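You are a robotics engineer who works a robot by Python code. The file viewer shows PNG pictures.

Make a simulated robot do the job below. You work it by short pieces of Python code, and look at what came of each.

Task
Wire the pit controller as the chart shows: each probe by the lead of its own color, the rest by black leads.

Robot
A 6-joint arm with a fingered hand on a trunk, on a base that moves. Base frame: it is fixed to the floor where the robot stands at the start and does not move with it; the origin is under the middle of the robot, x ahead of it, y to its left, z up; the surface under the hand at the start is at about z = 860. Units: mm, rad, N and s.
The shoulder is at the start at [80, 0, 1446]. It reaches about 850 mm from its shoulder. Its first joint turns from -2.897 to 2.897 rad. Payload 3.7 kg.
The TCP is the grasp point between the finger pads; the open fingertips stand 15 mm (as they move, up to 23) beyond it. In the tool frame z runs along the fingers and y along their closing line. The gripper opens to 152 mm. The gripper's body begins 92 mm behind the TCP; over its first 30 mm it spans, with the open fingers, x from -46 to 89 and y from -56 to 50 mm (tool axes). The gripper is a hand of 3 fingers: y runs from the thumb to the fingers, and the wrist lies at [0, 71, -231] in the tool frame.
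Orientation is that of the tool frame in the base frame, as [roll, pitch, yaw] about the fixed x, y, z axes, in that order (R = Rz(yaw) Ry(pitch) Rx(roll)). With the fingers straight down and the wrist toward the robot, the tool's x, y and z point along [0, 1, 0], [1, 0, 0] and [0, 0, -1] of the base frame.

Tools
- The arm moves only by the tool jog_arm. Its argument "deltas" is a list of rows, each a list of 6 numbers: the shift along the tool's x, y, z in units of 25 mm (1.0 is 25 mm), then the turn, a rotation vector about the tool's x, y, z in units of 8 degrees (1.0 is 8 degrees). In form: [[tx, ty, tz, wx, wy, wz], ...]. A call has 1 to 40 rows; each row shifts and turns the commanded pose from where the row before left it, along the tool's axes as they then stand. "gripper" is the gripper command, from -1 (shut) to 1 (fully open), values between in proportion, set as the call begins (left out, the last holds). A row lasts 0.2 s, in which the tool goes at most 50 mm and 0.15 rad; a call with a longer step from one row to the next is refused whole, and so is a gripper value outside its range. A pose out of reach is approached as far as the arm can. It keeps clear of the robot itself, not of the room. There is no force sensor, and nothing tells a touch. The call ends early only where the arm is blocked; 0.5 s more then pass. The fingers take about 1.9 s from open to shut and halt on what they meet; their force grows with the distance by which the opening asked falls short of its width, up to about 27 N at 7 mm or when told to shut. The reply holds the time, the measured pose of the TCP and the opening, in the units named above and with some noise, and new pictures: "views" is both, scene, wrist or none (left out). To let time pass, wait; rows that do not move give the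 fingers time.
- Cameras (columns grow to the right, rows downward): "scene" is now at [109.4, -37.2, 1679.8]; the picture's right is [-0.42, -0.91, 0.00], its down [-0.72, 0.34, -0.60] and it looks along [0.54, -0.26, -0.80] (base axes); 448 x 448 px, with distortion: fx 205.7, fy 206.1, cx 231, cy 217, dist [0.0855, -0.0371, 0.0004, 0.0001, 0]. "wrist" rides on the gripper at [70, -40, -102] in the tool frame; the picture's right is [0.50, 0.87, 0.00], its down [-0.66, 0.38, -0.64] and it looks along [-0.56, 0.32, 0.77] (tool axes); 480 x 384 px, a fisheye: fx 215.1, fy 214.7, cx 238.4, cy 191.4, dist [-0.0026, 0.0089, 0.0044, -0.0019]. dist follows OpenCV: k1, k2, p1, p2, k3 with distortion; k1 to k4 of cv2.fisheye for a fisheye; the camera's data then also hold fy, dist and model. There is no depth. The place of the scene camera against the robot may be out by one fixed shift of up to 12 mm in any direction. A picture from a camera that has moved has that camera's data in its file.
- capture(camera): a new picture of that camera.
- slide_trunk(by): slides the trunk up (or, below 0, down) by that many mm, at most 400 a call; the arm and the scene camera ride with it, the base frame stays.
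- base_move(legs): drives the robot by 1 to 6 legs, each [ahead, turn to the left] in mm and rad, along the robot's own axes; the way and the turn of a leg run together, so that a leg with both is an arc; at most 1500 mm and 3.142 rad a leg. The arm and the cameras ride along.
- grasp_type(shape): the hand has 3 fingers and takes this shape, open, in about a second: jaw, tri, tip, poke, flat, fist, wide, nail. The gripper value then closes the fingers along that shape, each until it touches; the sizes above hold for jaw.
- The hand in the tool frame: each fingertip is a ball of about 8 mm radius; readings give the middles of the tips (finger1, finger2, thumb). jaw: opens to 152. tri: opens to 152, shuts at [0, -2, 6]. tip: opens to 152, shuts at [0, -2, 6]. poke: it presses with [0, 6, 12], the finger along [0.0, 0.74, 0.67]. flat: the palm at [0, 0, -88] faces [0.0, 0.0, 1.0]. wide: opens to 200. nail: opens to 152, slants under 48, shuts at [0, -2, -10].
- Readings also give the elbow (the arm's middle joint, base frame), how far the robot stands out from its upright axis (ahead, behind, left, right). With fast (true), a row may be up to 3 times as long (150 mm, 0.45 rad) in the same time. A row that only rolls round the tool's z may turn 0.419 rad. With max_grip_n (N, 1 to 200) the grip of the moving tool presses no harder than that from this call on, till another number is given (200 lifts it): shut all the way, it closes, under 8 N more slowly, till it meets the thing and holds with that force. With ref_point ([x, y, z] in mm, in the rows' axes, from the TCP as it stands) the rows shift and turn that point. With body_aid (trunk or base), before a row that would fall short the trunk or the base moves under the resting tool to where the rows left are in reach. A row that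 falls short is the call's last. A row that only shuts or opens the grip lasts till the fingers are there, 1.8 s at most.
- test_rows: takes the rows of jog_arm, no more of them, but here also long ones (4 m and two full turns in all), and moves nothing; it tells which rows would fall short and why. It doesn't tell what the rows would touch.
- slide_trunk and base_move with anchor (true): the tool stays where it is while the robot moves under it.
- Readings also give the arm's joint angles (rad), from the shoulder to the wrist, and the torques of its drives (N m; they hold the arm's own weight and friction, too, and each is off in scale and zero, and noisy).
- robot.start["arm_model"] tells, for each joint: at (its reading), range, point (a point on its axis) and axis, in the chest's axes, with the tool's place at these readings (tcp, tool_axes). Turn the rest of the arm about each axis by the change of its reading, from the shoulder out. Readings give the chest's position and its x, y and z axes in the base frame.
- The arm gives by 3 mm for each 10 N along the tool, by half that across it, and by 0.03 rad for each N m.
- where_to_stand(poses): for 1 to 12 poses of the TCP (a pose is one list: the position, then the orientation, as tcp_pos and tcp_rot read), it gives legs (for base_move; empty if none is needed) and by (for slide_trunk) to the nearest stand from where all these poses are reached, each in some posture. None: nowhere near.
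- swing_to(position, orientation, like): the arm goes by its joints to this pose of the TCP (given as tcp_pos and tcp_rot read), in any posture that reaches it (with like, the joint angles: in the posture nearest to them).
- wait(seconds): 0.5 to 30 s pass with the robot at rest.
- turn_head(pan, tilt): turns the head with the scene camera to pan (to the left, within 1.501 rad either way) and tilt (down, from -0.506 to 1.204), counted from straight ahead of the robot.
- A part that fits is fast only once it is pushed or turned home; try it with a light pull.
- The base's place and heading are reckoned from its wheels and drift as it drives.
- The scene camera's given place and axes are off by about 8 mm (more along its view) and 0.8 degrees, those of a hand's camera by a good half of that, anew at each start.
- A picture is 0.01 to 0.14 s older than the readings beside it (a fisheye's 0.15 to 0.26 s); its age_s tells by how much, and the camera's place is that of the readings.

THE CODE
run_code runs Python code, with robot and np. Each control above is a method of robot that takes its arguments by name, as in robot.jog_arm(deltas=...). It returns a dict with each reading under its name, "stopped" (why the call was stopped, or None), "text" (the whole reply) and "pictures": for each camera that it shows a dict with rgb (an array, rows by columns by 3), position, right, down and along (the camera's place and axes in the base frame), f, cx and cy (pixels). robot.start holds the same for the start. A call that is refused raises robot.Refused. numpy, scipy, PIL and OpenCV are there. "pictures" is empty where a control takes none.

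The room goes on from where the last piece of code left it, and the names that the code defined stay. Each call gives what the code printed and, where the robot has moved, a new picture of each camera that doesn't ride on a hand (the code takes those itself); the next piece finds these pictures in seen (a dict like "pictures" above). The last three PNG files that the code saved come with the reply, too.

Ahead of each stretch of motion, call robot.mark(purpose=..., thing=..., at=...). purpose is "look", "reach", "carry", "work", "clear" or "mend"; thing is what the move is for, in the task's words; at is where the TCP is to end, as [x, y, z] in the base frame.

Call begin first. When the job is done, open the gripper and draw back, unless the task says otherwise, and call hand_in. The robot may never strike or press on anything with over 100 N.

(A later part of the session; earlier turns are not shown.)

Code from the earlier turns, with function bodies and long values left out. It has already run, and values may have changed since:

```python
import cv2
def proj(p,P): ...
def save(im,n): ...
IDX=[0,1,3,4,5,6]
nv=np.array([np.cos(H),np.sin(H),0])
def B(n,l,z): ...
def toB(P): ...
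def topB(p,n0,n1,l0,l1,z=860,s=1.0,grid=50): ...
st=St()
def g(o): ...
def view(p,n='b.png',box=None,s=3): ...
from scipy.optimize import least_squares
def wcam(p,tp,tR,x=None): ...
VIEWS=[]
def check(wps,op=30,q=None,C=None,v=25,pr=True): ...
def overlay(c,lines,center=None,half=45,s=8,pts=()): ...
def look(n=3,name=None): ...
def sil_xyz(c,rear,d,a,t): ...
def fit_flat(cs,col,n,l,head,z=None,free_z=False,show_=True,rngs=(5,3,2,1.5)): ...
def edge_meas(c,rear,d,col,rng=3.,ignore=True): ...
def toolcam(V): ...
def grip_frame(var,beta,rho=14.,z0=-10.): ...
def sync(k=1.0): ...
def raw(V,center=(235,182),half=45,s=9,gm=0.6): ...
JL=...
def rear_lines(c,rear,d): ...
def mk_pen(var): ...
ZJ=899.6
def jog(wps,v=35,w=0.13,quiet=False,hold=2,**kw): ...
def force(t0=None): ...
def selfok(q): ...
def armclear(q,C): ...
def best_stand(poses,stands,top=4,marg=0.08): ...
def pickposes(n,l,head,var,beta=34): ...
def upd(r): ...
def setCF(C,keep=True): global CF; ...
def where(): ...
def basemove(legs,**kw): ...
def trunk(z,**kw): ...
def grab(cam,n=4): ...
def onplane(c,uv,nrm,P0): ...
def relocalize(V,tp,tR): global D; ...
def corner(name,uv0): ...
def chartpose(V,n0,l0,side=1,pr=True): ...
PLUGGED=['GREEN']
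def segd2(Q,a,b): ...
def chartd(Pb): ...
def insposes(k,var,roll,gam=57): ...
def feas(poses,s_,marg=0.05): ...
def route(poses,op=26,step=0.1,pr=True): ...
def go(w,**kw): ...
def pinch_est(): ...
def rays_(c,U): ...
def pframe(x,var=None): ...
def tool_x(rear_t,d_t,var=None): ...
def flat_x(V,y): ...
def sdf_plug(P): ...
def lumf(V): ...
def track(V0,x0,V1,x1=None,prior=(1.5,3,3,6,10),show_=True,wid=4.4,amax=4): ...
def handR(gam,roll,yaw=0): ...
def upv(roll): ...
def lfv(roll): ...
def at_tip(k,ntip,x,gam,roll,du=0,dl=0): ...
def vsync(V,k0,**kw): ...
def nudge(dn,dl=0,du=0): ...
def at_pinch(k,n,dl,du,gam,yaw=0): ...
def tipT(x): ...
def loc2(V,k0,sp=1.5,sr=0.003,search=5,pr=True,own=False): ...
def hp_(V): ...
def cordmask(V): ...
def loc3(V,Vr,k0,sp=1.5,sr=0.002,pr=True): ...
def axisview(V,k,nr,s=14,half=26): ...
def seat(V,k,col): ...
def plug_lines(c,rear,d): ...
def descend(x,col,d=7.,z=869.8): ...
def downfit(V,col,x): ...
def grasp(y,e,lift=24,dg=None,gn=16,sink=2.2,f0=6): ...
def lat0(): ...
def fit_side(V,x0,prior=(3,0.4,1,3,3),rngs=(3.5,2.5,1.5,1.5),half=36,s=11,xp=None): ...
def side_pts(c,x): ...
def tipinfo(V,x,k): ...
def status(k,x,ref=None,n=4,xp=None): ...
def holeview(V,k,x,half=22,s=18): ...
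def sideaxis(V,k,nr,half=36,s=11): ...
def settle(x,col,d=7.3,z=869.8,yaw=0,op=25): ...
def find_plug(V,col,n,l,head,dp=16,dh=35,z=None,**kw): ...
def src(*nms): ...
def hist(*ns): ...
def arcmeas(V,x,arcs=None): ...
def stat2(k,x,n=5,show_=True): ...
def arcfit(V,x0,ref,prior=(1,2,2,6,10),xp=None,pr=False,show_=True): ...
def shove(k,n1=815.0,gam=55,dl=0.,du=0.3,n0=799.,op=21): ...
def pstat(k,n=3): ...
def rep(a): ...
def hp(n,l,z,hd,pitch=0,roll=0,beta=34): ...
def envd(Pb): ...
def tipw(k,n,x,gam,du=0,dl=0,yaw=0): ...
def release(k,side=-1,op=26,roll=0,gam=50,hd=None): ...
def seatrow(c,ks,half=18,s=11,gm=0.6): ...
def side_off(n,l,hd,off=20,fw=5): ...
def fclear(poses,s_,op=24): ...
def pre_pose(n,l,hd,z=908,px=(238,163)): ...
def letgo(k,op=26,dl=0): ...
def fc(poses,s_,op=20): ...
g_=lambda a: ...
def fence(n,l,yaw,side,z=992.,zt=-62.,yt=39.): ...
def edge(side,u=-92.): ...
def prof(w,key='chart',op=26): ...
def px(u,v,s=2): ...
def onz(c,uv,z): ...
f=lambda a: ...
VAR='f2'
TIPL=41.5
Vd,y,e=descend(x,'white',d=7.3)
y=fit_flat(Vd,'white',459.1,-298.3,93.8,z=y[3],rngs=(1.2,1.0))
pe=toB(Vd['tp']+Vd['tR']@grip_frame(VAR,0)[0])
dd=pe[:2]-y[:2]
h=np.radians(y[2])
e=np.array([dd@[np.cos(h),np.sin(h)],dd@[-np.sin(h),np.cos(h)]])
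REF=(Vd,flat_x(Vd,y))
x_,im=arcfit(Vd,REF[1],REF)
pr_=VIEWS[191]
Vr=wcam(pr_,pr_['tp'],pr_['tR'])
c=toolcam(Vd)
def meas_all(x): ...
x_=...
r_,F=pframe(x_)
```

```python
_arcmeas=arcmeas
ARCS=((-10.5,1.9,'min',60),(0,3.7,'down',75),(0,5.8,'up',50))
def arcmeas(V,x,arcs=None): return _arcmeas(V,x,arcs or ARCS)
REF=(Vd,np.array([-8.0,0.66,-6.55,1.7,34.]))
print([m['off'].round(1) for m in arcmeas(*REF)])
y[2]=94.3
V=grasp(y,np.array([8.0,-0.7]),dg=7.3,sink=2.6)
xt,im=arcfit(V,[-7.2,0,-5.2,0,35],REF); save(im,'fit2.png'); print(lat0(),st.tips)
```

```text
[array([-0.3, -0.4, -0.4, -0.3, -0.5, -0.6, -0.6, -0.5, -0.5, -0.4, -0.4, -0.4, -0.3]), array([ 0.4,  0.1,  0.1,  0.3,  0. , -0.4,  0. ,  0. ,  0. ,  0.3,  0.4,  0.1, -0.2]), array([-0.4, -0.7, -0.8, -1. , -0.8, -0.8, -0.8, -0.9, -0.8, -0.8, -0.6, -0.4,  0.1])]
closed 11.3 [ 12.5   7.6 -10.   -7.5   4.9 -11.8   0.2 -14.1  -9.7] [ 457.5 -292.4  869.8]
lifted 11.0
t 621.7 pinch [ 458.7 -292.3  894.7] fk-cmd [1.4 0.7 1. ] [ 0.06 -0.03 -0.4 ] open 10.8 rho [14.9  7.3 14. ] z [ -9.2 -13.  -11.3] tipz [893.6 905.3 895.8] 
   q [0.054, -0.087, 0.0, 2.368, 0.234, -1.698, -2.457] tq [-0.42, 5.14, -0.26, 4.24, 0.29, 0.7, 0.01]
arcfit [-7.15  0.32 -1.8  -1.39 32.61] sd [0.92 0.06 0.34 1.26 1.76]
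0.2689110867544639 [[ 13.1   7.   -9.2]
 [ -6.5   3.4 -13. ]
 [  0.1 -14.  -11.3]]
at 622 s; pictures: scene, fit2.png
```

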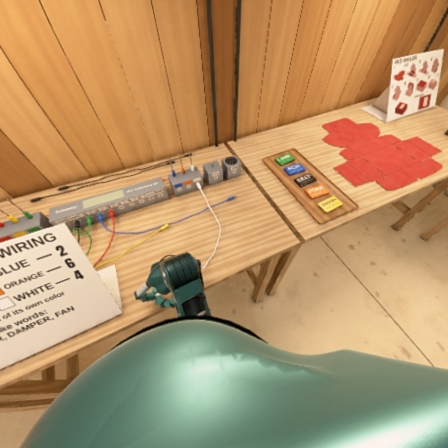

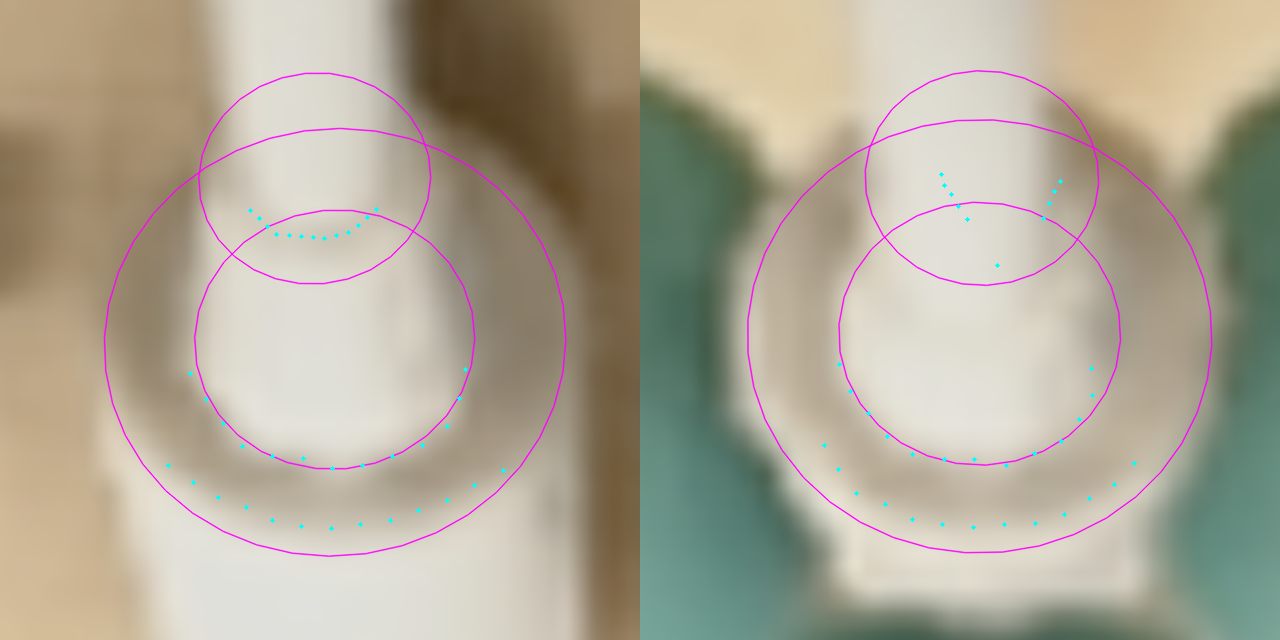

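```python
V=look(14,'held')
def stretch(V,center=(235,182),half=24,s=16,lo=150,hi=235):
    x0,y0=center[0]-half,center[1]-half; a=V['rgb'][y0:y0+2*half,x0:x0+2*half].astype(np.float32)
    return cv2.resize(np.clip((a-lo)/(hi-lo),0,1)*255,None,fx=s,fy=s,interpolation=cv2.INTER_CUBIC).clip(0,255).astype(np.uint8)
save(np.hstack([stretch(Vd,(235,174)),stretch(V)]),'a.png'); view(V,'w.png',s=2)
```

```text
at 622 s; pictures: a.png, w.png
```

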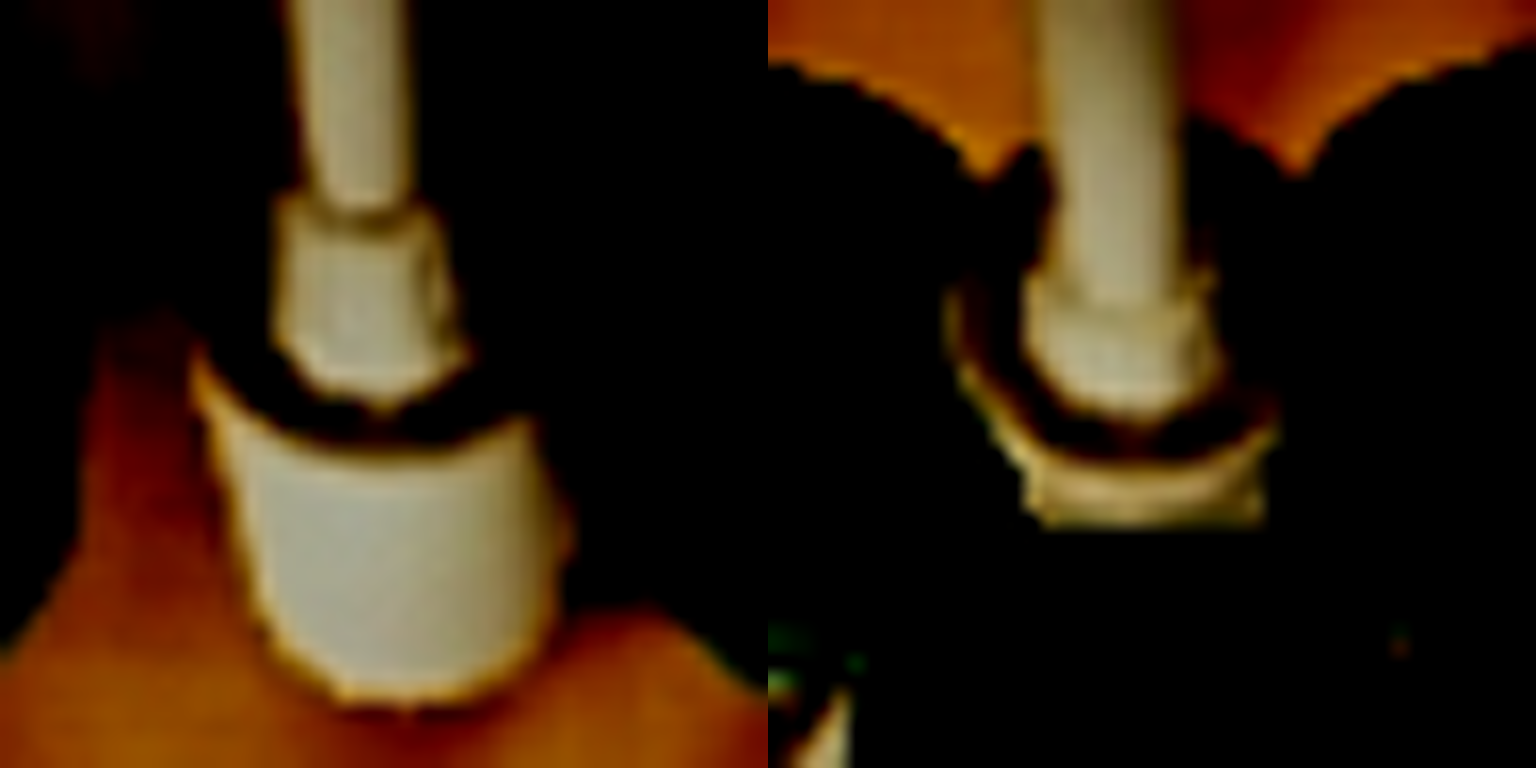

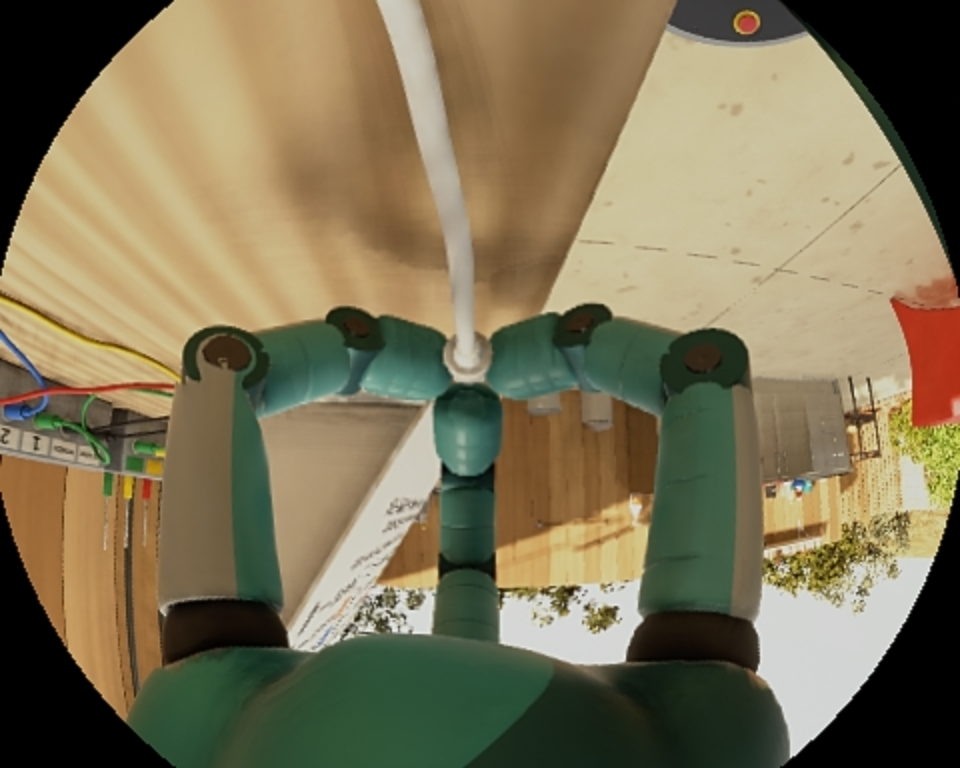

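```python
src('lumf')
def arcfit2(V,x0,ref,prior=(1,2,2,6,10),xp=None):
    """arcfit without the coarse search (start must be within 2 px)"""
    m0=arcmeas(*ref); cal=[]
    for m in m0:
        k=(m['w']>0)&(np.abs(m['off']-np.median(m['off']))<0.8); cal.append(np.average(m['off'][k],weights=m['w'][k]))
    c=toolcam(V); x=np.array(x0,float); xp=x.copy() if xp is None else np.array(xp,float)
    def pts(y,m): r_,F=pframe(y); return r_+m['a']*F[:,0]+m['r']*(np.outer(np.sin(m['ang']),F[:,1])+np.outer(np.cos(m['ang']),F[:,2]))
    for it in range(3):
        ms=arcmeas(V,x)
        def f(y):
            o=[]
            for m,cl_ in zip(ms,cal):
                e=(((m['E']-proj(c,pts(y,m)))*m['nr']).sum(1)-cl_)/0.2; o.append(np.sign(e)*np.sqrt(np.log1p(e**2))*np.sqrt(m['w']/max(m['w'].max(),1e-6)))
            return np.r_[np.concatenate(o),(y-xp)/np.array(prior)]
        s_=least_squares(f,x); x=s_.x
    print('arcfit2',x.round(2)); r_,F=pframe(x); u=proj(c,r_); cc=dict(c); a=c['rgb'].astype(np.float32); lo=np.percentile(a[int(u[1])-6:int(u[1])+6,int(u[0])-5:int(u[0])+5],3)-25
    cc['rgb']=(np.clip((a-lo)/(a[int(u[1])-8:int(u[1])+8,int(u[0])-8:int(u[0])+8].max()+3-lo),0,1)*255).astype(np.uint8)
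    ov=overlay(cc,rear_lines(c,r_,F[:,0])[:3],center=u,half=16,s=20); x0_,y0_=int(u[0]-16),int(u[1]-16)
    for m in ms:
        for e in m['E'][m['w']>0]: cv2.circle(ov,(int((e[0]-x0_)*20+9.5),int((e[1]-y0_)*20+9.5)),2,(0,0,255),-1)
    return x,np.hstack([ov,overlay(cc,[np.array([r_,r_])],center=u,half=16,s=20)])
xt,im=arcfit2(V,[-7,0.3,-3.5,0,47],REF); save(im,'a.png')
K='j4'; ROLL=29
tg=at_tip(K,829,xt,52,ROLL)
w,cl=route([hp(500,-288,945,78,3),hp(600,-278,985,45,8,5),hp(700,-268,985,18,8,14,40),hp(765,-258,942,6,4,24,46)],op=10)
```

```text
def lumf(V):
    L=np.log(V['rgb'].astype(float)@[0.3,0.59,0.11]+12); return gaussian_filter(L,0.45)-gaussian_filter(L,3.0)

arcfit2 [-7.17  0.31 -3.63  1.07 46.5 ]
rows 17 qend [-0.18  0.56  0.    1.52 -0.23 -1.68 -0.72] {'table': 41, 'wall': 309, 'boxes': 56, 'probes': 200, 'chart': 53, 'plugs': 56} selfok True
at 622 s; pictures: a.png
```

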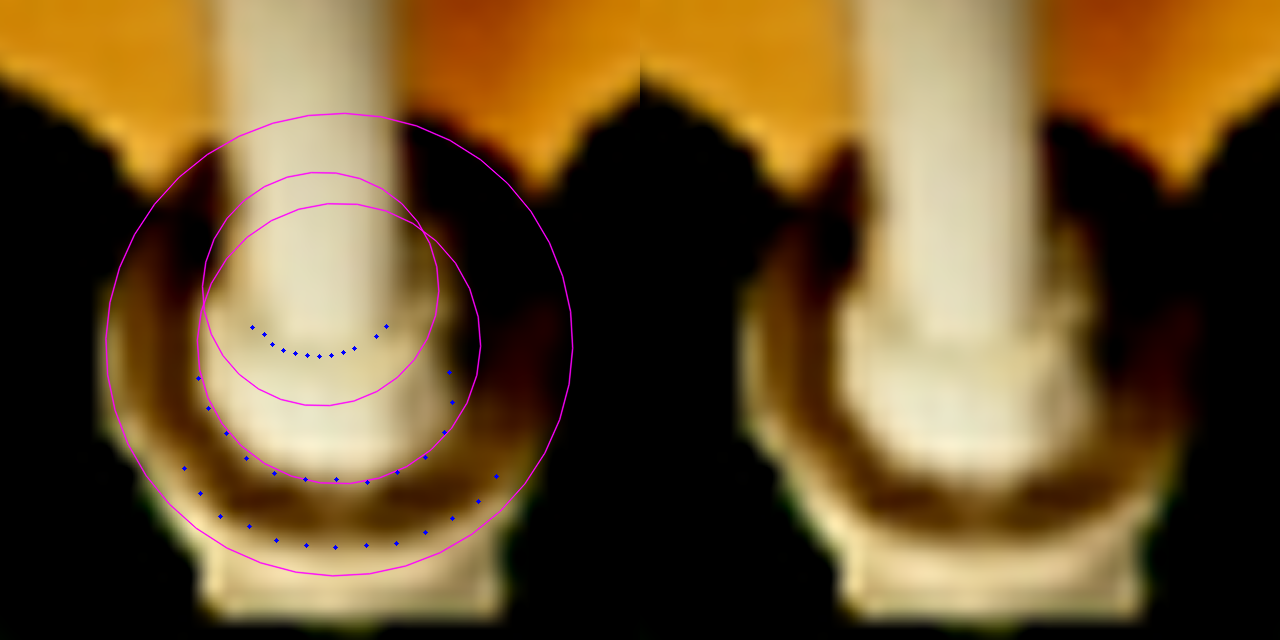

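```python
w=[(p,R,30) for p,R,_ in w]
robot.mark(purpose='carry',thing='white plug to jack 4',at=list(map(float,tg[0])))
if min(cl.values())>8 and go(w,hold=3):
    V=look(10,'near'); view(V,'w.png',s=2); tp,tR=loc2(V,K,own=True,sp=4,sr=0.004,search=8); x_,im=arcfit2(V,xt,REF); save(im,'a.png'); print(st.tips)
```

```text
test(17 rows): every row is in reach
t 626.2 pinch [ 765.8 -258.3  943.6] fk-cmd [ 0.9 -0.3  1.6] [ 0.19  0.01 -0.36] open 10.5 rho [14.9  9.3 14. ] z [ -9.2 -10.7 -11.3] tipz [947.7 955.5 939.3] 
   q [-0.185, 0.56, 0.0, 1.52, -0.227, -1.681, -0.716] tq [-0.09, 13.69, -0.84, 4.91, -0.06, 0.67, -0.03]
loc2 [ 1.29 -3.06 -0.31] [ 0.03 -0.01  0.03] [('cFAN', [-0.1, 0.1]), ('BLUE', [0.2, -0.2]), ('ORANGE', [-0.1, 0.0])]
arcfit2 [-6.78  0.63  0.44 -1.47 33.12]
[[ 13.1   7.   -9.2]
 [ -8.    4.8 -10.7]
 [  0.1 -14.  -11.3]]
at 626 s; pictures: scene, w.png, a.png
```

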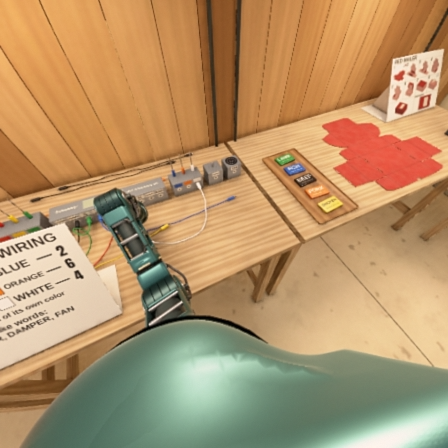

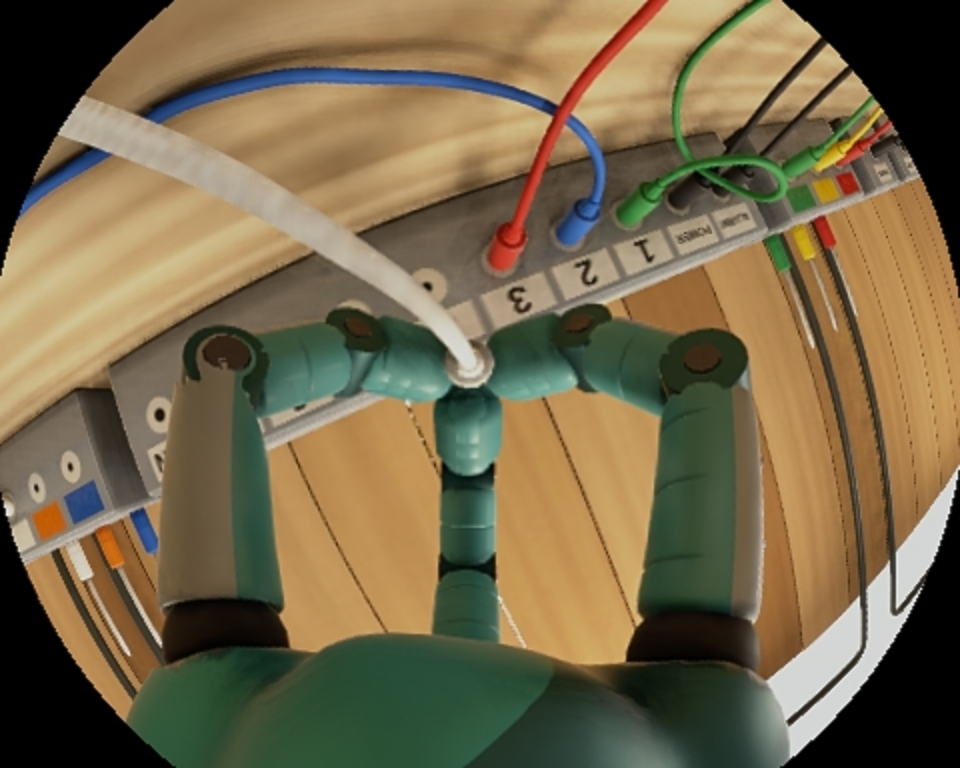

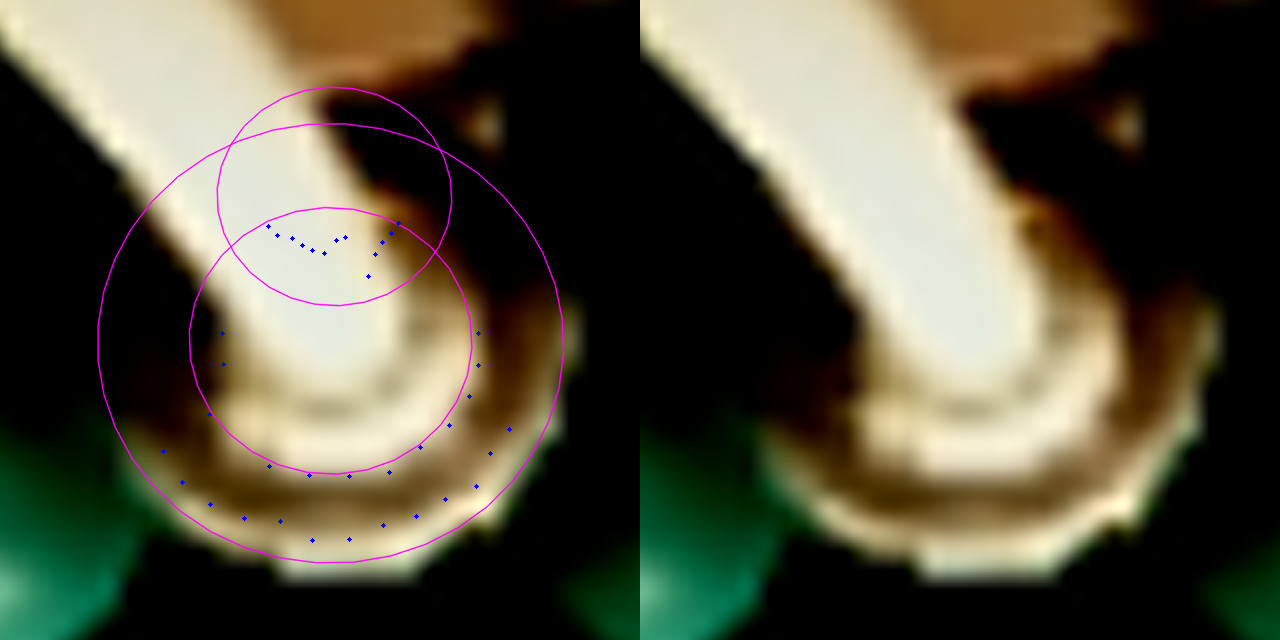

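```python
relocalize(V,tp,tR); sync()
xt,im=arcfit2(V,[-6.8,0.6,-1.8,0,53.5],REF); save(im,'a.png')
def topcheck(x):
    i={'f1':0,'f2':1}[VAR]; rho=np.hypot(*st.tips[i][:2]); b=np.radians(x[4]); return round(float((rho+7)*np.sin(b)+(-10-st.tips[i][2])*np.cos(b)-x[2]),1)
print(topcheck(xt))
if 49<xt[4]<58:
    tg=at_tip(K,829,xt,55,ROLL); w=[tg+(14,)]; check(w,op=10)
    if go(w,hold=3):
        V=look(8,'pre'); tp,tR=vsync(V,K,own=True,sp=2.5); VPRE=wcam(V,tp,tR); T0q=np.array(st.r['joint torques'])[IDX]
        x_,im=arcfit2(V,xt,REF); V['loc']=(tp,tR); tipinfo(V,x_,K); print(topcheck(x_)); save(im,'b.png'); view(V,'w.png',s=2)
```

```text
base [  97.8 -371.5 1300. ] hd -0.8
arcfit2 [-6.81  0.7  -2.07 -0.93 53.22]
15.6
ik err 0.0000 margins [2.66 1.61 1.1  2.63 0.41 2.37] maxstep 0.09 qend [-0.21  0.55  0.    1.32 -0.23 -1.43 -0.46] {'table': 4, 'wall': 285, 'boxes': 18, 'probes': 186, 'chart': 57, 'plugs': 12}
test(4 rows): every row is in reach
t 628.1 pinch [ 794.2 -255.9  899.6] fk-cmd [-0.1 -0.2 -0.6] [-0.27 -0.06  0.28] open 10.8 rho [13.9 10.2 12.5] z [-10.8  -9.4 -11.9] tipz [905.8 911.9 896. ] 
   q [-0.206, 0.546, 0.0, 1.318, -0.23, -1.424, -0.469] tq [-0.29, 14.36, -0.1, 5.38, -0.13, 0.73, -0.02]
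loc2 [ 0.28 -0.13  0.09] [-0.  0.  0.] [('j6', [-0.0, 0.0]), ('BLUE', [0.1, -0.1]), ('ORANGE', [-0.1, 0.1])]
base [  98.1 -371.7 1300. ] hd -0.8
arcfit2 [-6.82  0.55 -1.69 -2.69 53.3 ]
tip [829.12  -1.89   0.03] sight [ 1.   -0.01  0.04] dir [-1.5  1.6]
15.1
at 628 s; pictures: scene, a.png, b.png, w.png
```

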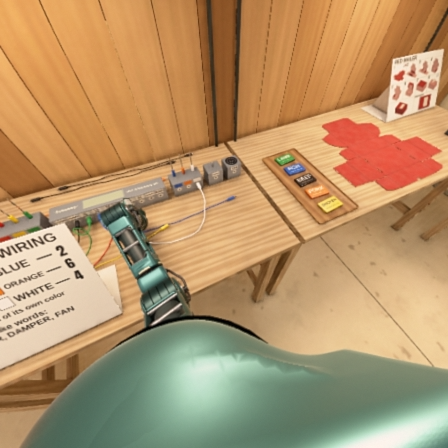

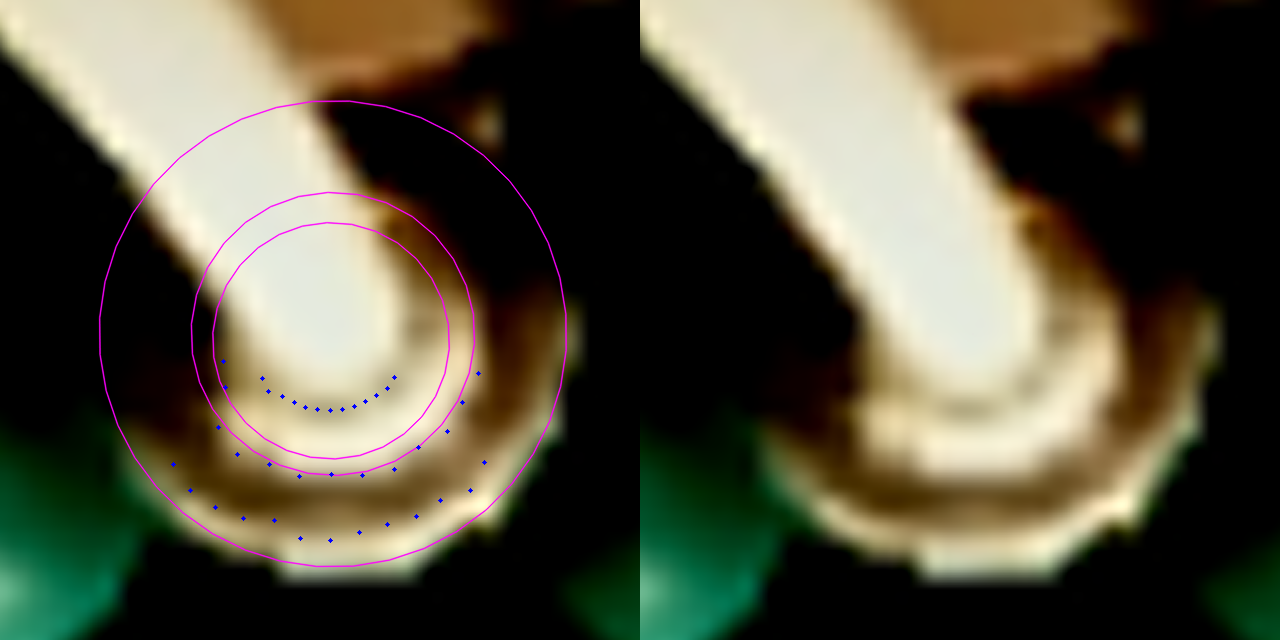

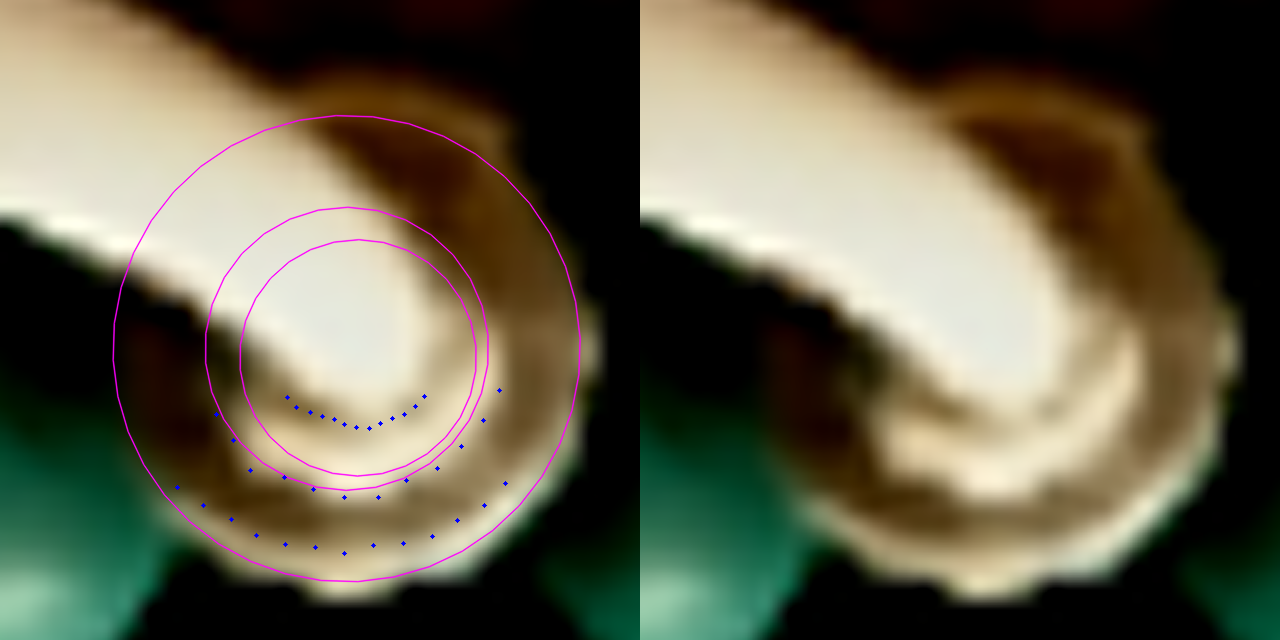

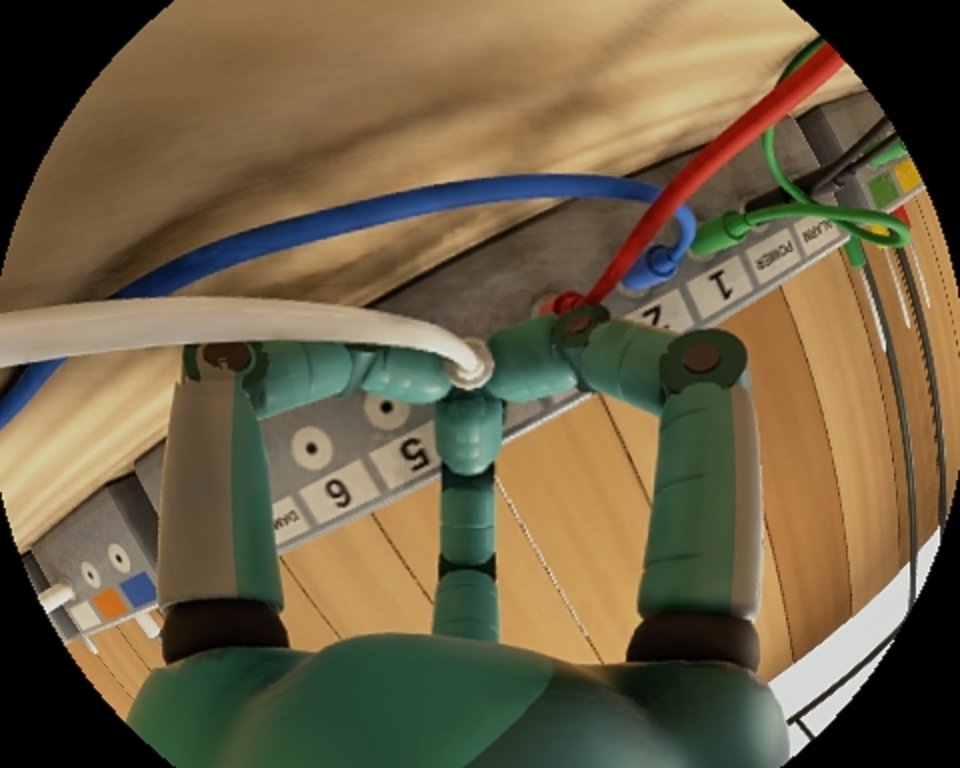

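```python
def stat3(k,x,n=6):
    V=look(n,'ins'); tp,tR=loc3(V,VPRE,k,pr=False); V['loc']=(tp,tR); x,im=arcfit2(V,x,REF)
    r_,d_=mk_pen(VAR)(x); J=B(0,JL[k],ZJ); U=np.array([nv,lfv(ROLL),upv(ROLL)]); dB=U@(tR@d_); st.tip=U@(tp+tR@(r_+TIPL*d_)-J); st.rear=U@(tp+tR@r_-J); st.pin=U@(tp+tR@grip_frame(VAR,0)[0]-J); st.lag=U@(tp-st.cp)
    print('  pinch',st.pin.round(1),'rear',st.rear.round(1),'tip',st.tip.round(1),'pitch %.1f yaw %.1f'%(np.degrees(np.arcsin(dB[2])),np.degrees(np.arcsin(dB[1]))),'lag',st.lag.round(1),'F',force(),'tips',st.tips.ravel())
    return V,x,im
im0=axisview(V,K,787.6,s=12,half=26)
robot.mark(purpose='work',thing='push white plug into jack 4',at=list(map(float,nudge(24))))
jog([(nudge(7.0,1.3,0.0),st.cR,4),(nudge(14.5,1.3,0.1),st.cR,2)],hold=2,quiet=True)
V,x_,im=stat3(K,x_,8); save(im,'b.png'); save(np.hstack([im0,axisview(V,K,802,s=12,half=26)]),'a.png')
```

```text
arcfit2 [-6.62  0.77 -2.42 -4.36 62.67]
  pinch [808.3   0.4   1.1] rear [801.4   1.   -0.4] tip [842.5  -1.3  -6. ] pitch -7.7 yaw -3.2 lag [-0.6  0.4  0.2] F [ 2.3 -0.7  0.2] tips [ 12.    7.  -10.8  -7.5   4.3 -13.2  -0.4 -12.5 -11.9]
at 630 s; pictures: scene, b.png, a.png
```

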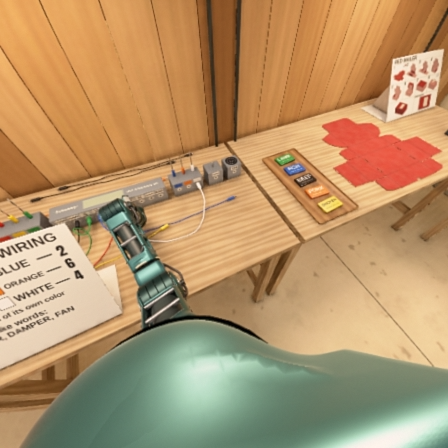

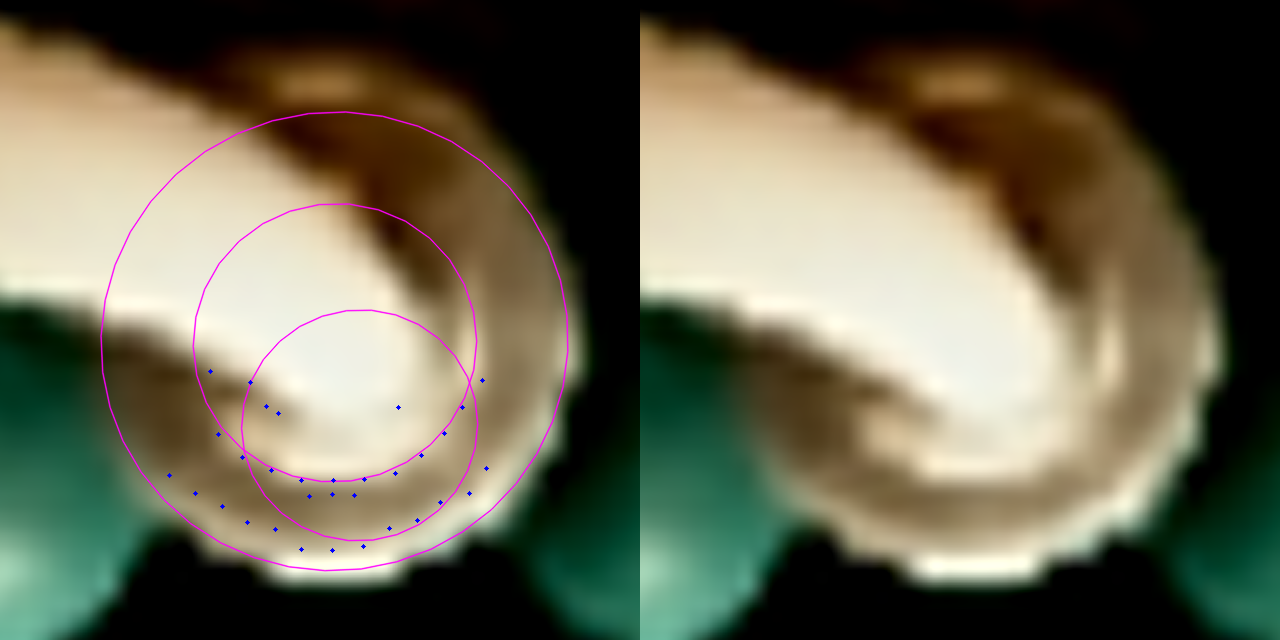

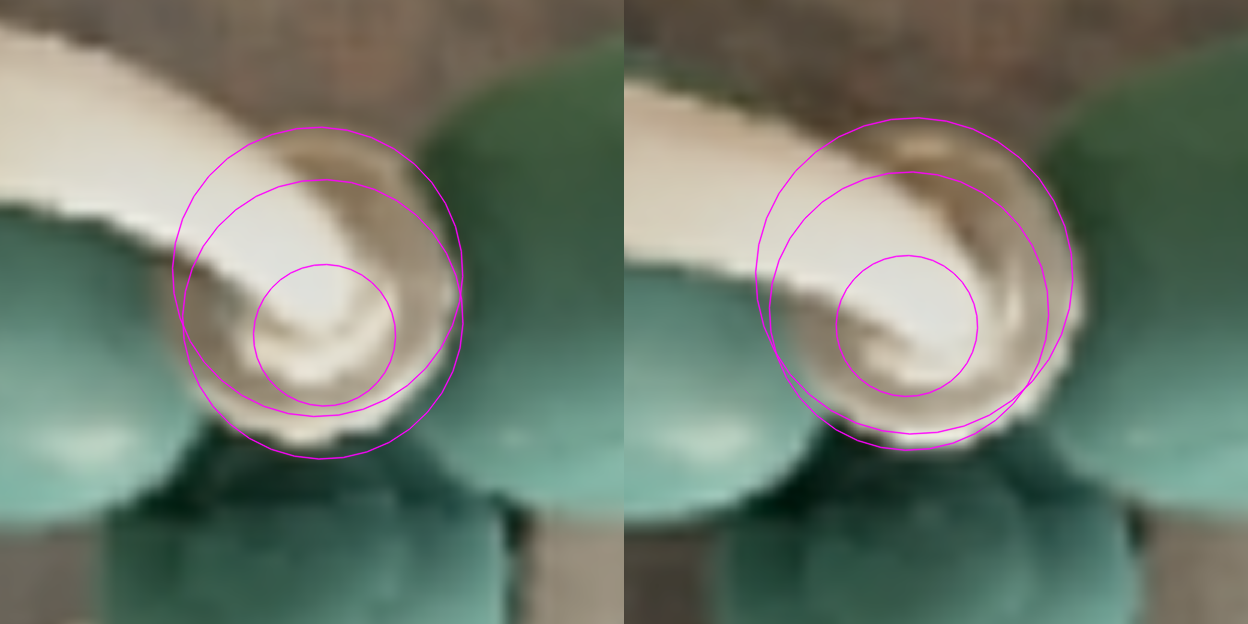

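```python
w=[at_pinch(K,811.5,-0.9,1.4,55.5,-0.9)+(1.5,),at_pinch(K,816,-0.9,1.8,56.5,-0.9)+(1.5,)]
check(w,op=8); jog(w,hold=2,quiet=True)
V=pstat(K,8); save(np.hstack([axisview(V,K,806.5,s=14,half=26),stretch(V,(235,184),half=26,s=14,lo=90,hi=240)]),'a.png')
```

```text
ik err 0.0002 margins [2.66 1.56 1.17 2.62 0.63 2.55] maxstep 0.03 qend [-0.2   0.6   0.    1.2  -0.24 -1.35 -0.44] {'table': 5, 'wall': 265, 'boxes': -2, 'probes': 178, 'chart': 59, 'plugs': 2}
  pinch [813.9  -0.3   2.4] lag [-2.1  0.6  0.6] F [ 5.2 -1.1  0.4] tips [ 12.    7.  -10.8  -7.5   4.3 -13.2  -0.4 -12.5 -11.9]
at 632 s; pictures: scene, a.png
```

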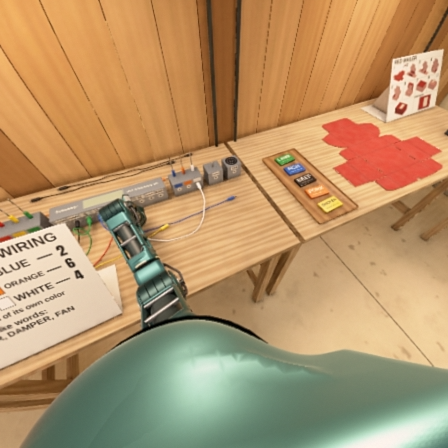

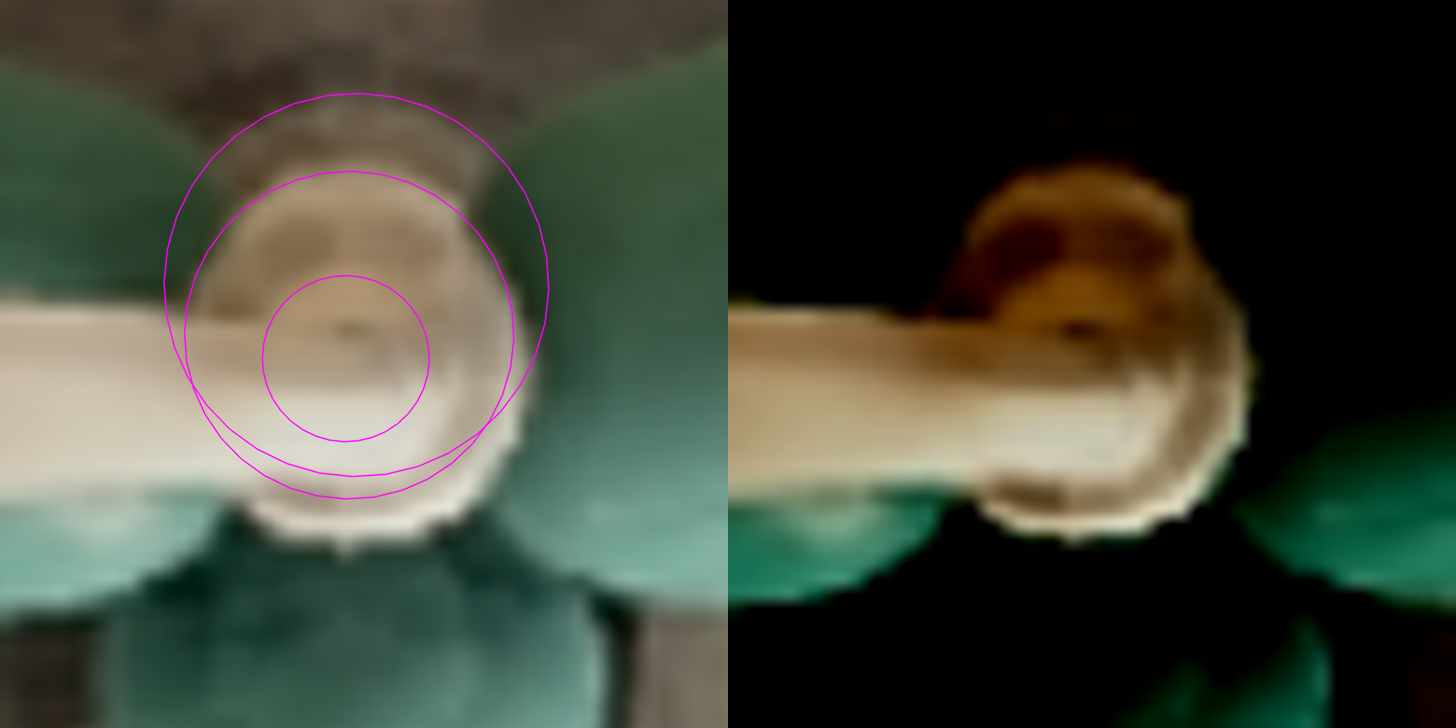

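```python
Vs,pin=shove(K,dl=-0.4,du=-0.2,n0=799.8,gam=55); save(np.hstack([axisview(Vs,K,807,s=12,half=32),stretch(Vs,(235,184),half=32,s=12,lo=40,hi=240)]),'a.png'); print(st.tips)
```

```text
ik err 0.0000 margins [2.65 1.56 1.18 2.62 0.58 2.56] maxstep 0.06 qend [-0.21  0.57  0.    1.28 -0.24 -1.42 -0.44] {'table': 1, 'wall': 264, 'boxes': -1, 'probes': 177, 'chart': 55, 'plugs': 1}
open: pinch [799.9  -0.1   1.2]
[[ 16.    9.2 -10.1]
 [-14.6   9.7 -10. ]
 [ -0.1 -19.8 -10.6]]
at 635 s; pictures: scene, a.png
```

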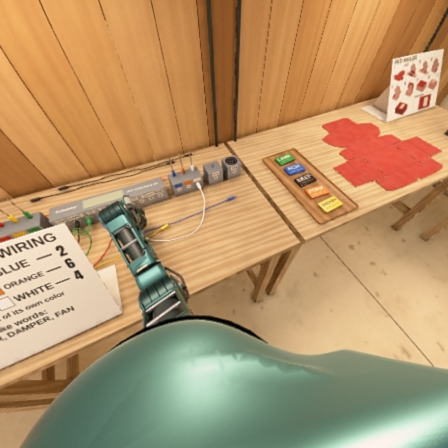

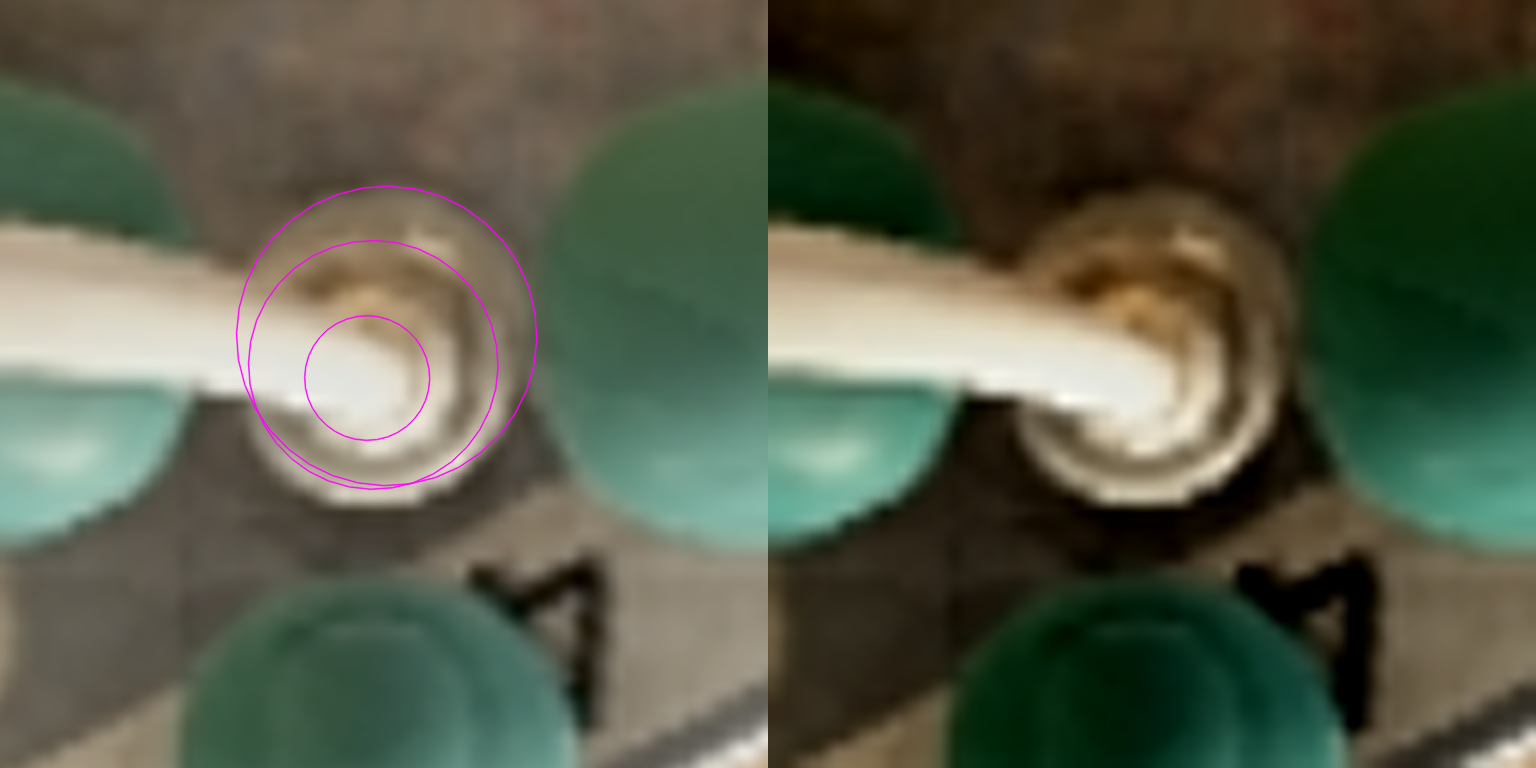

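```python
jog([(nudge(0.3,0,-0.9),st.cR),(nudge(0.4,0,-0.9),st.cR)],hold=2,gripper=g(3.5),max_grip_n=26,quiet=True)
V=pstat(K,3); im0=axisview(V,K,807,s=12,half=32)
if np.abs(st.pin[1:]).max()<1.3:
    jog([(nudge(15.3,0,0.8),st.cR,3.2)],hold=2,quiet=True)
    V=pstat(K,6); im0=np.hstack([im0,axisview(V,K,811,s=12,half=32)])
save(im0,'a.png')
```

```text
pinch [799.6  -0.2  -0.2] lag [-0.6  0.1  1. ] F [ 5.6  0.7 -2.3] tips [ 10.5   6.   -9.6 -10.2   5.5 -11.7  -0.8 -13.1 -10.8]
  pinch [806.3  -0.   -0.7] lag [-9.2  0.3 -0.4] F [20.6  1.  -4. ] tips [ 10.5   6.   -9.6  -8.4   5.2 -14.3  -0.8 -13.1 -10.8]
at 639 s; pictures: scene, a.png
```

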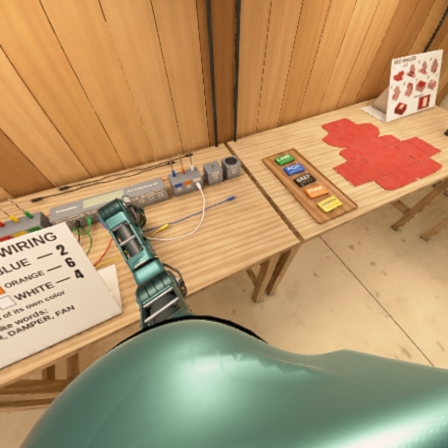

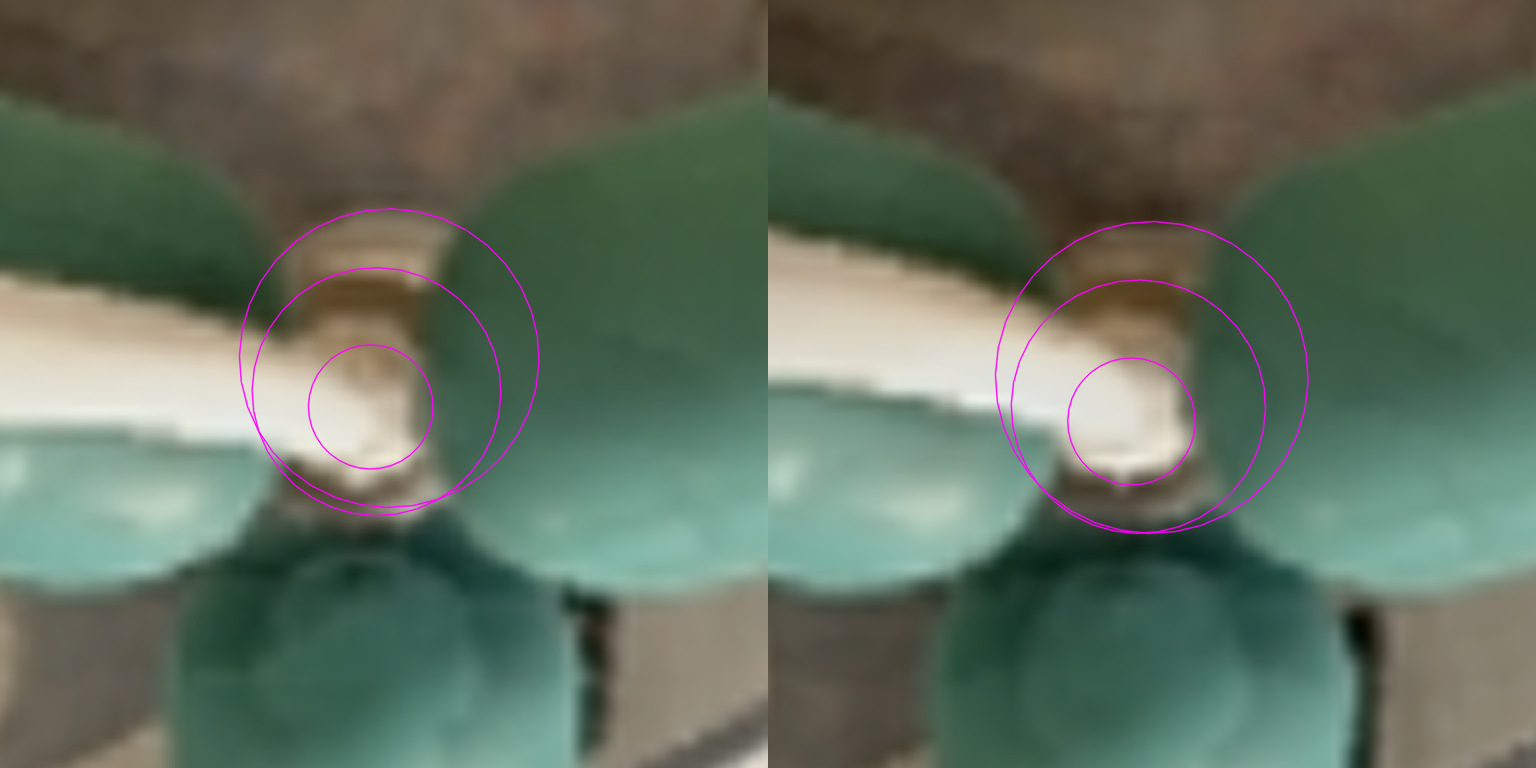

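```python
V=release(K,side=-1,roll=10,gam=45); PLUGGED.append(K)
c=wcam(V,*loc2(V,K,sp=2.5)); save(seatrow(c,[K,'j3'],half=20,s=12,gm=0.8),'z.png'); view(V,'w.png',s=2)
S=grab('scene',6); save(topB(S,540,900,-720,-120,z=865,s=2.5),'t.png')
```

```text
ik err 0.0001 margins [2.65 1.49 1.18 2.43 0.33 2.1 ] maxstep 0.11 qend [-0.19  0.68  0.    1.36 -0.43 -1.68 -0.9 ] {'table': -1, 'wall': 269, 'boxes': 2, 'probes': 159, 'chart': 56, 'plugs': 1}
test(8 rows): every row is in reach
t 642.7 pinch [ 790.1 -292.7  950.5] fk-cmd [ 0.1 -0.1  0.5] [ 0.32  0.09 -0.39] open 25.8 rho [21.9 20.9 20.6] z [-10.  -10.1 -10.4] tipz [951.2 969.9 945.1] 
   q [-0.188, 0.681, 0.0, 1.361, -0.428, -1.682, -0.894] tq [-0.46, 14.57, -0.57, 4.98, -0.26, 0.75, 0.07]
loc2 [-0.64  0.48 -0.15] [ 0.06 -0.01  0.04] [('j5', [0.1, -0.0]), ('j6', [-0.1, 0.1]), ('cDAMPER', [-0.1, -0.1]), ('BLUE', [0.3, -0.1])]
at 643 s; pictures: scene, z.png, w.png, t.png
```

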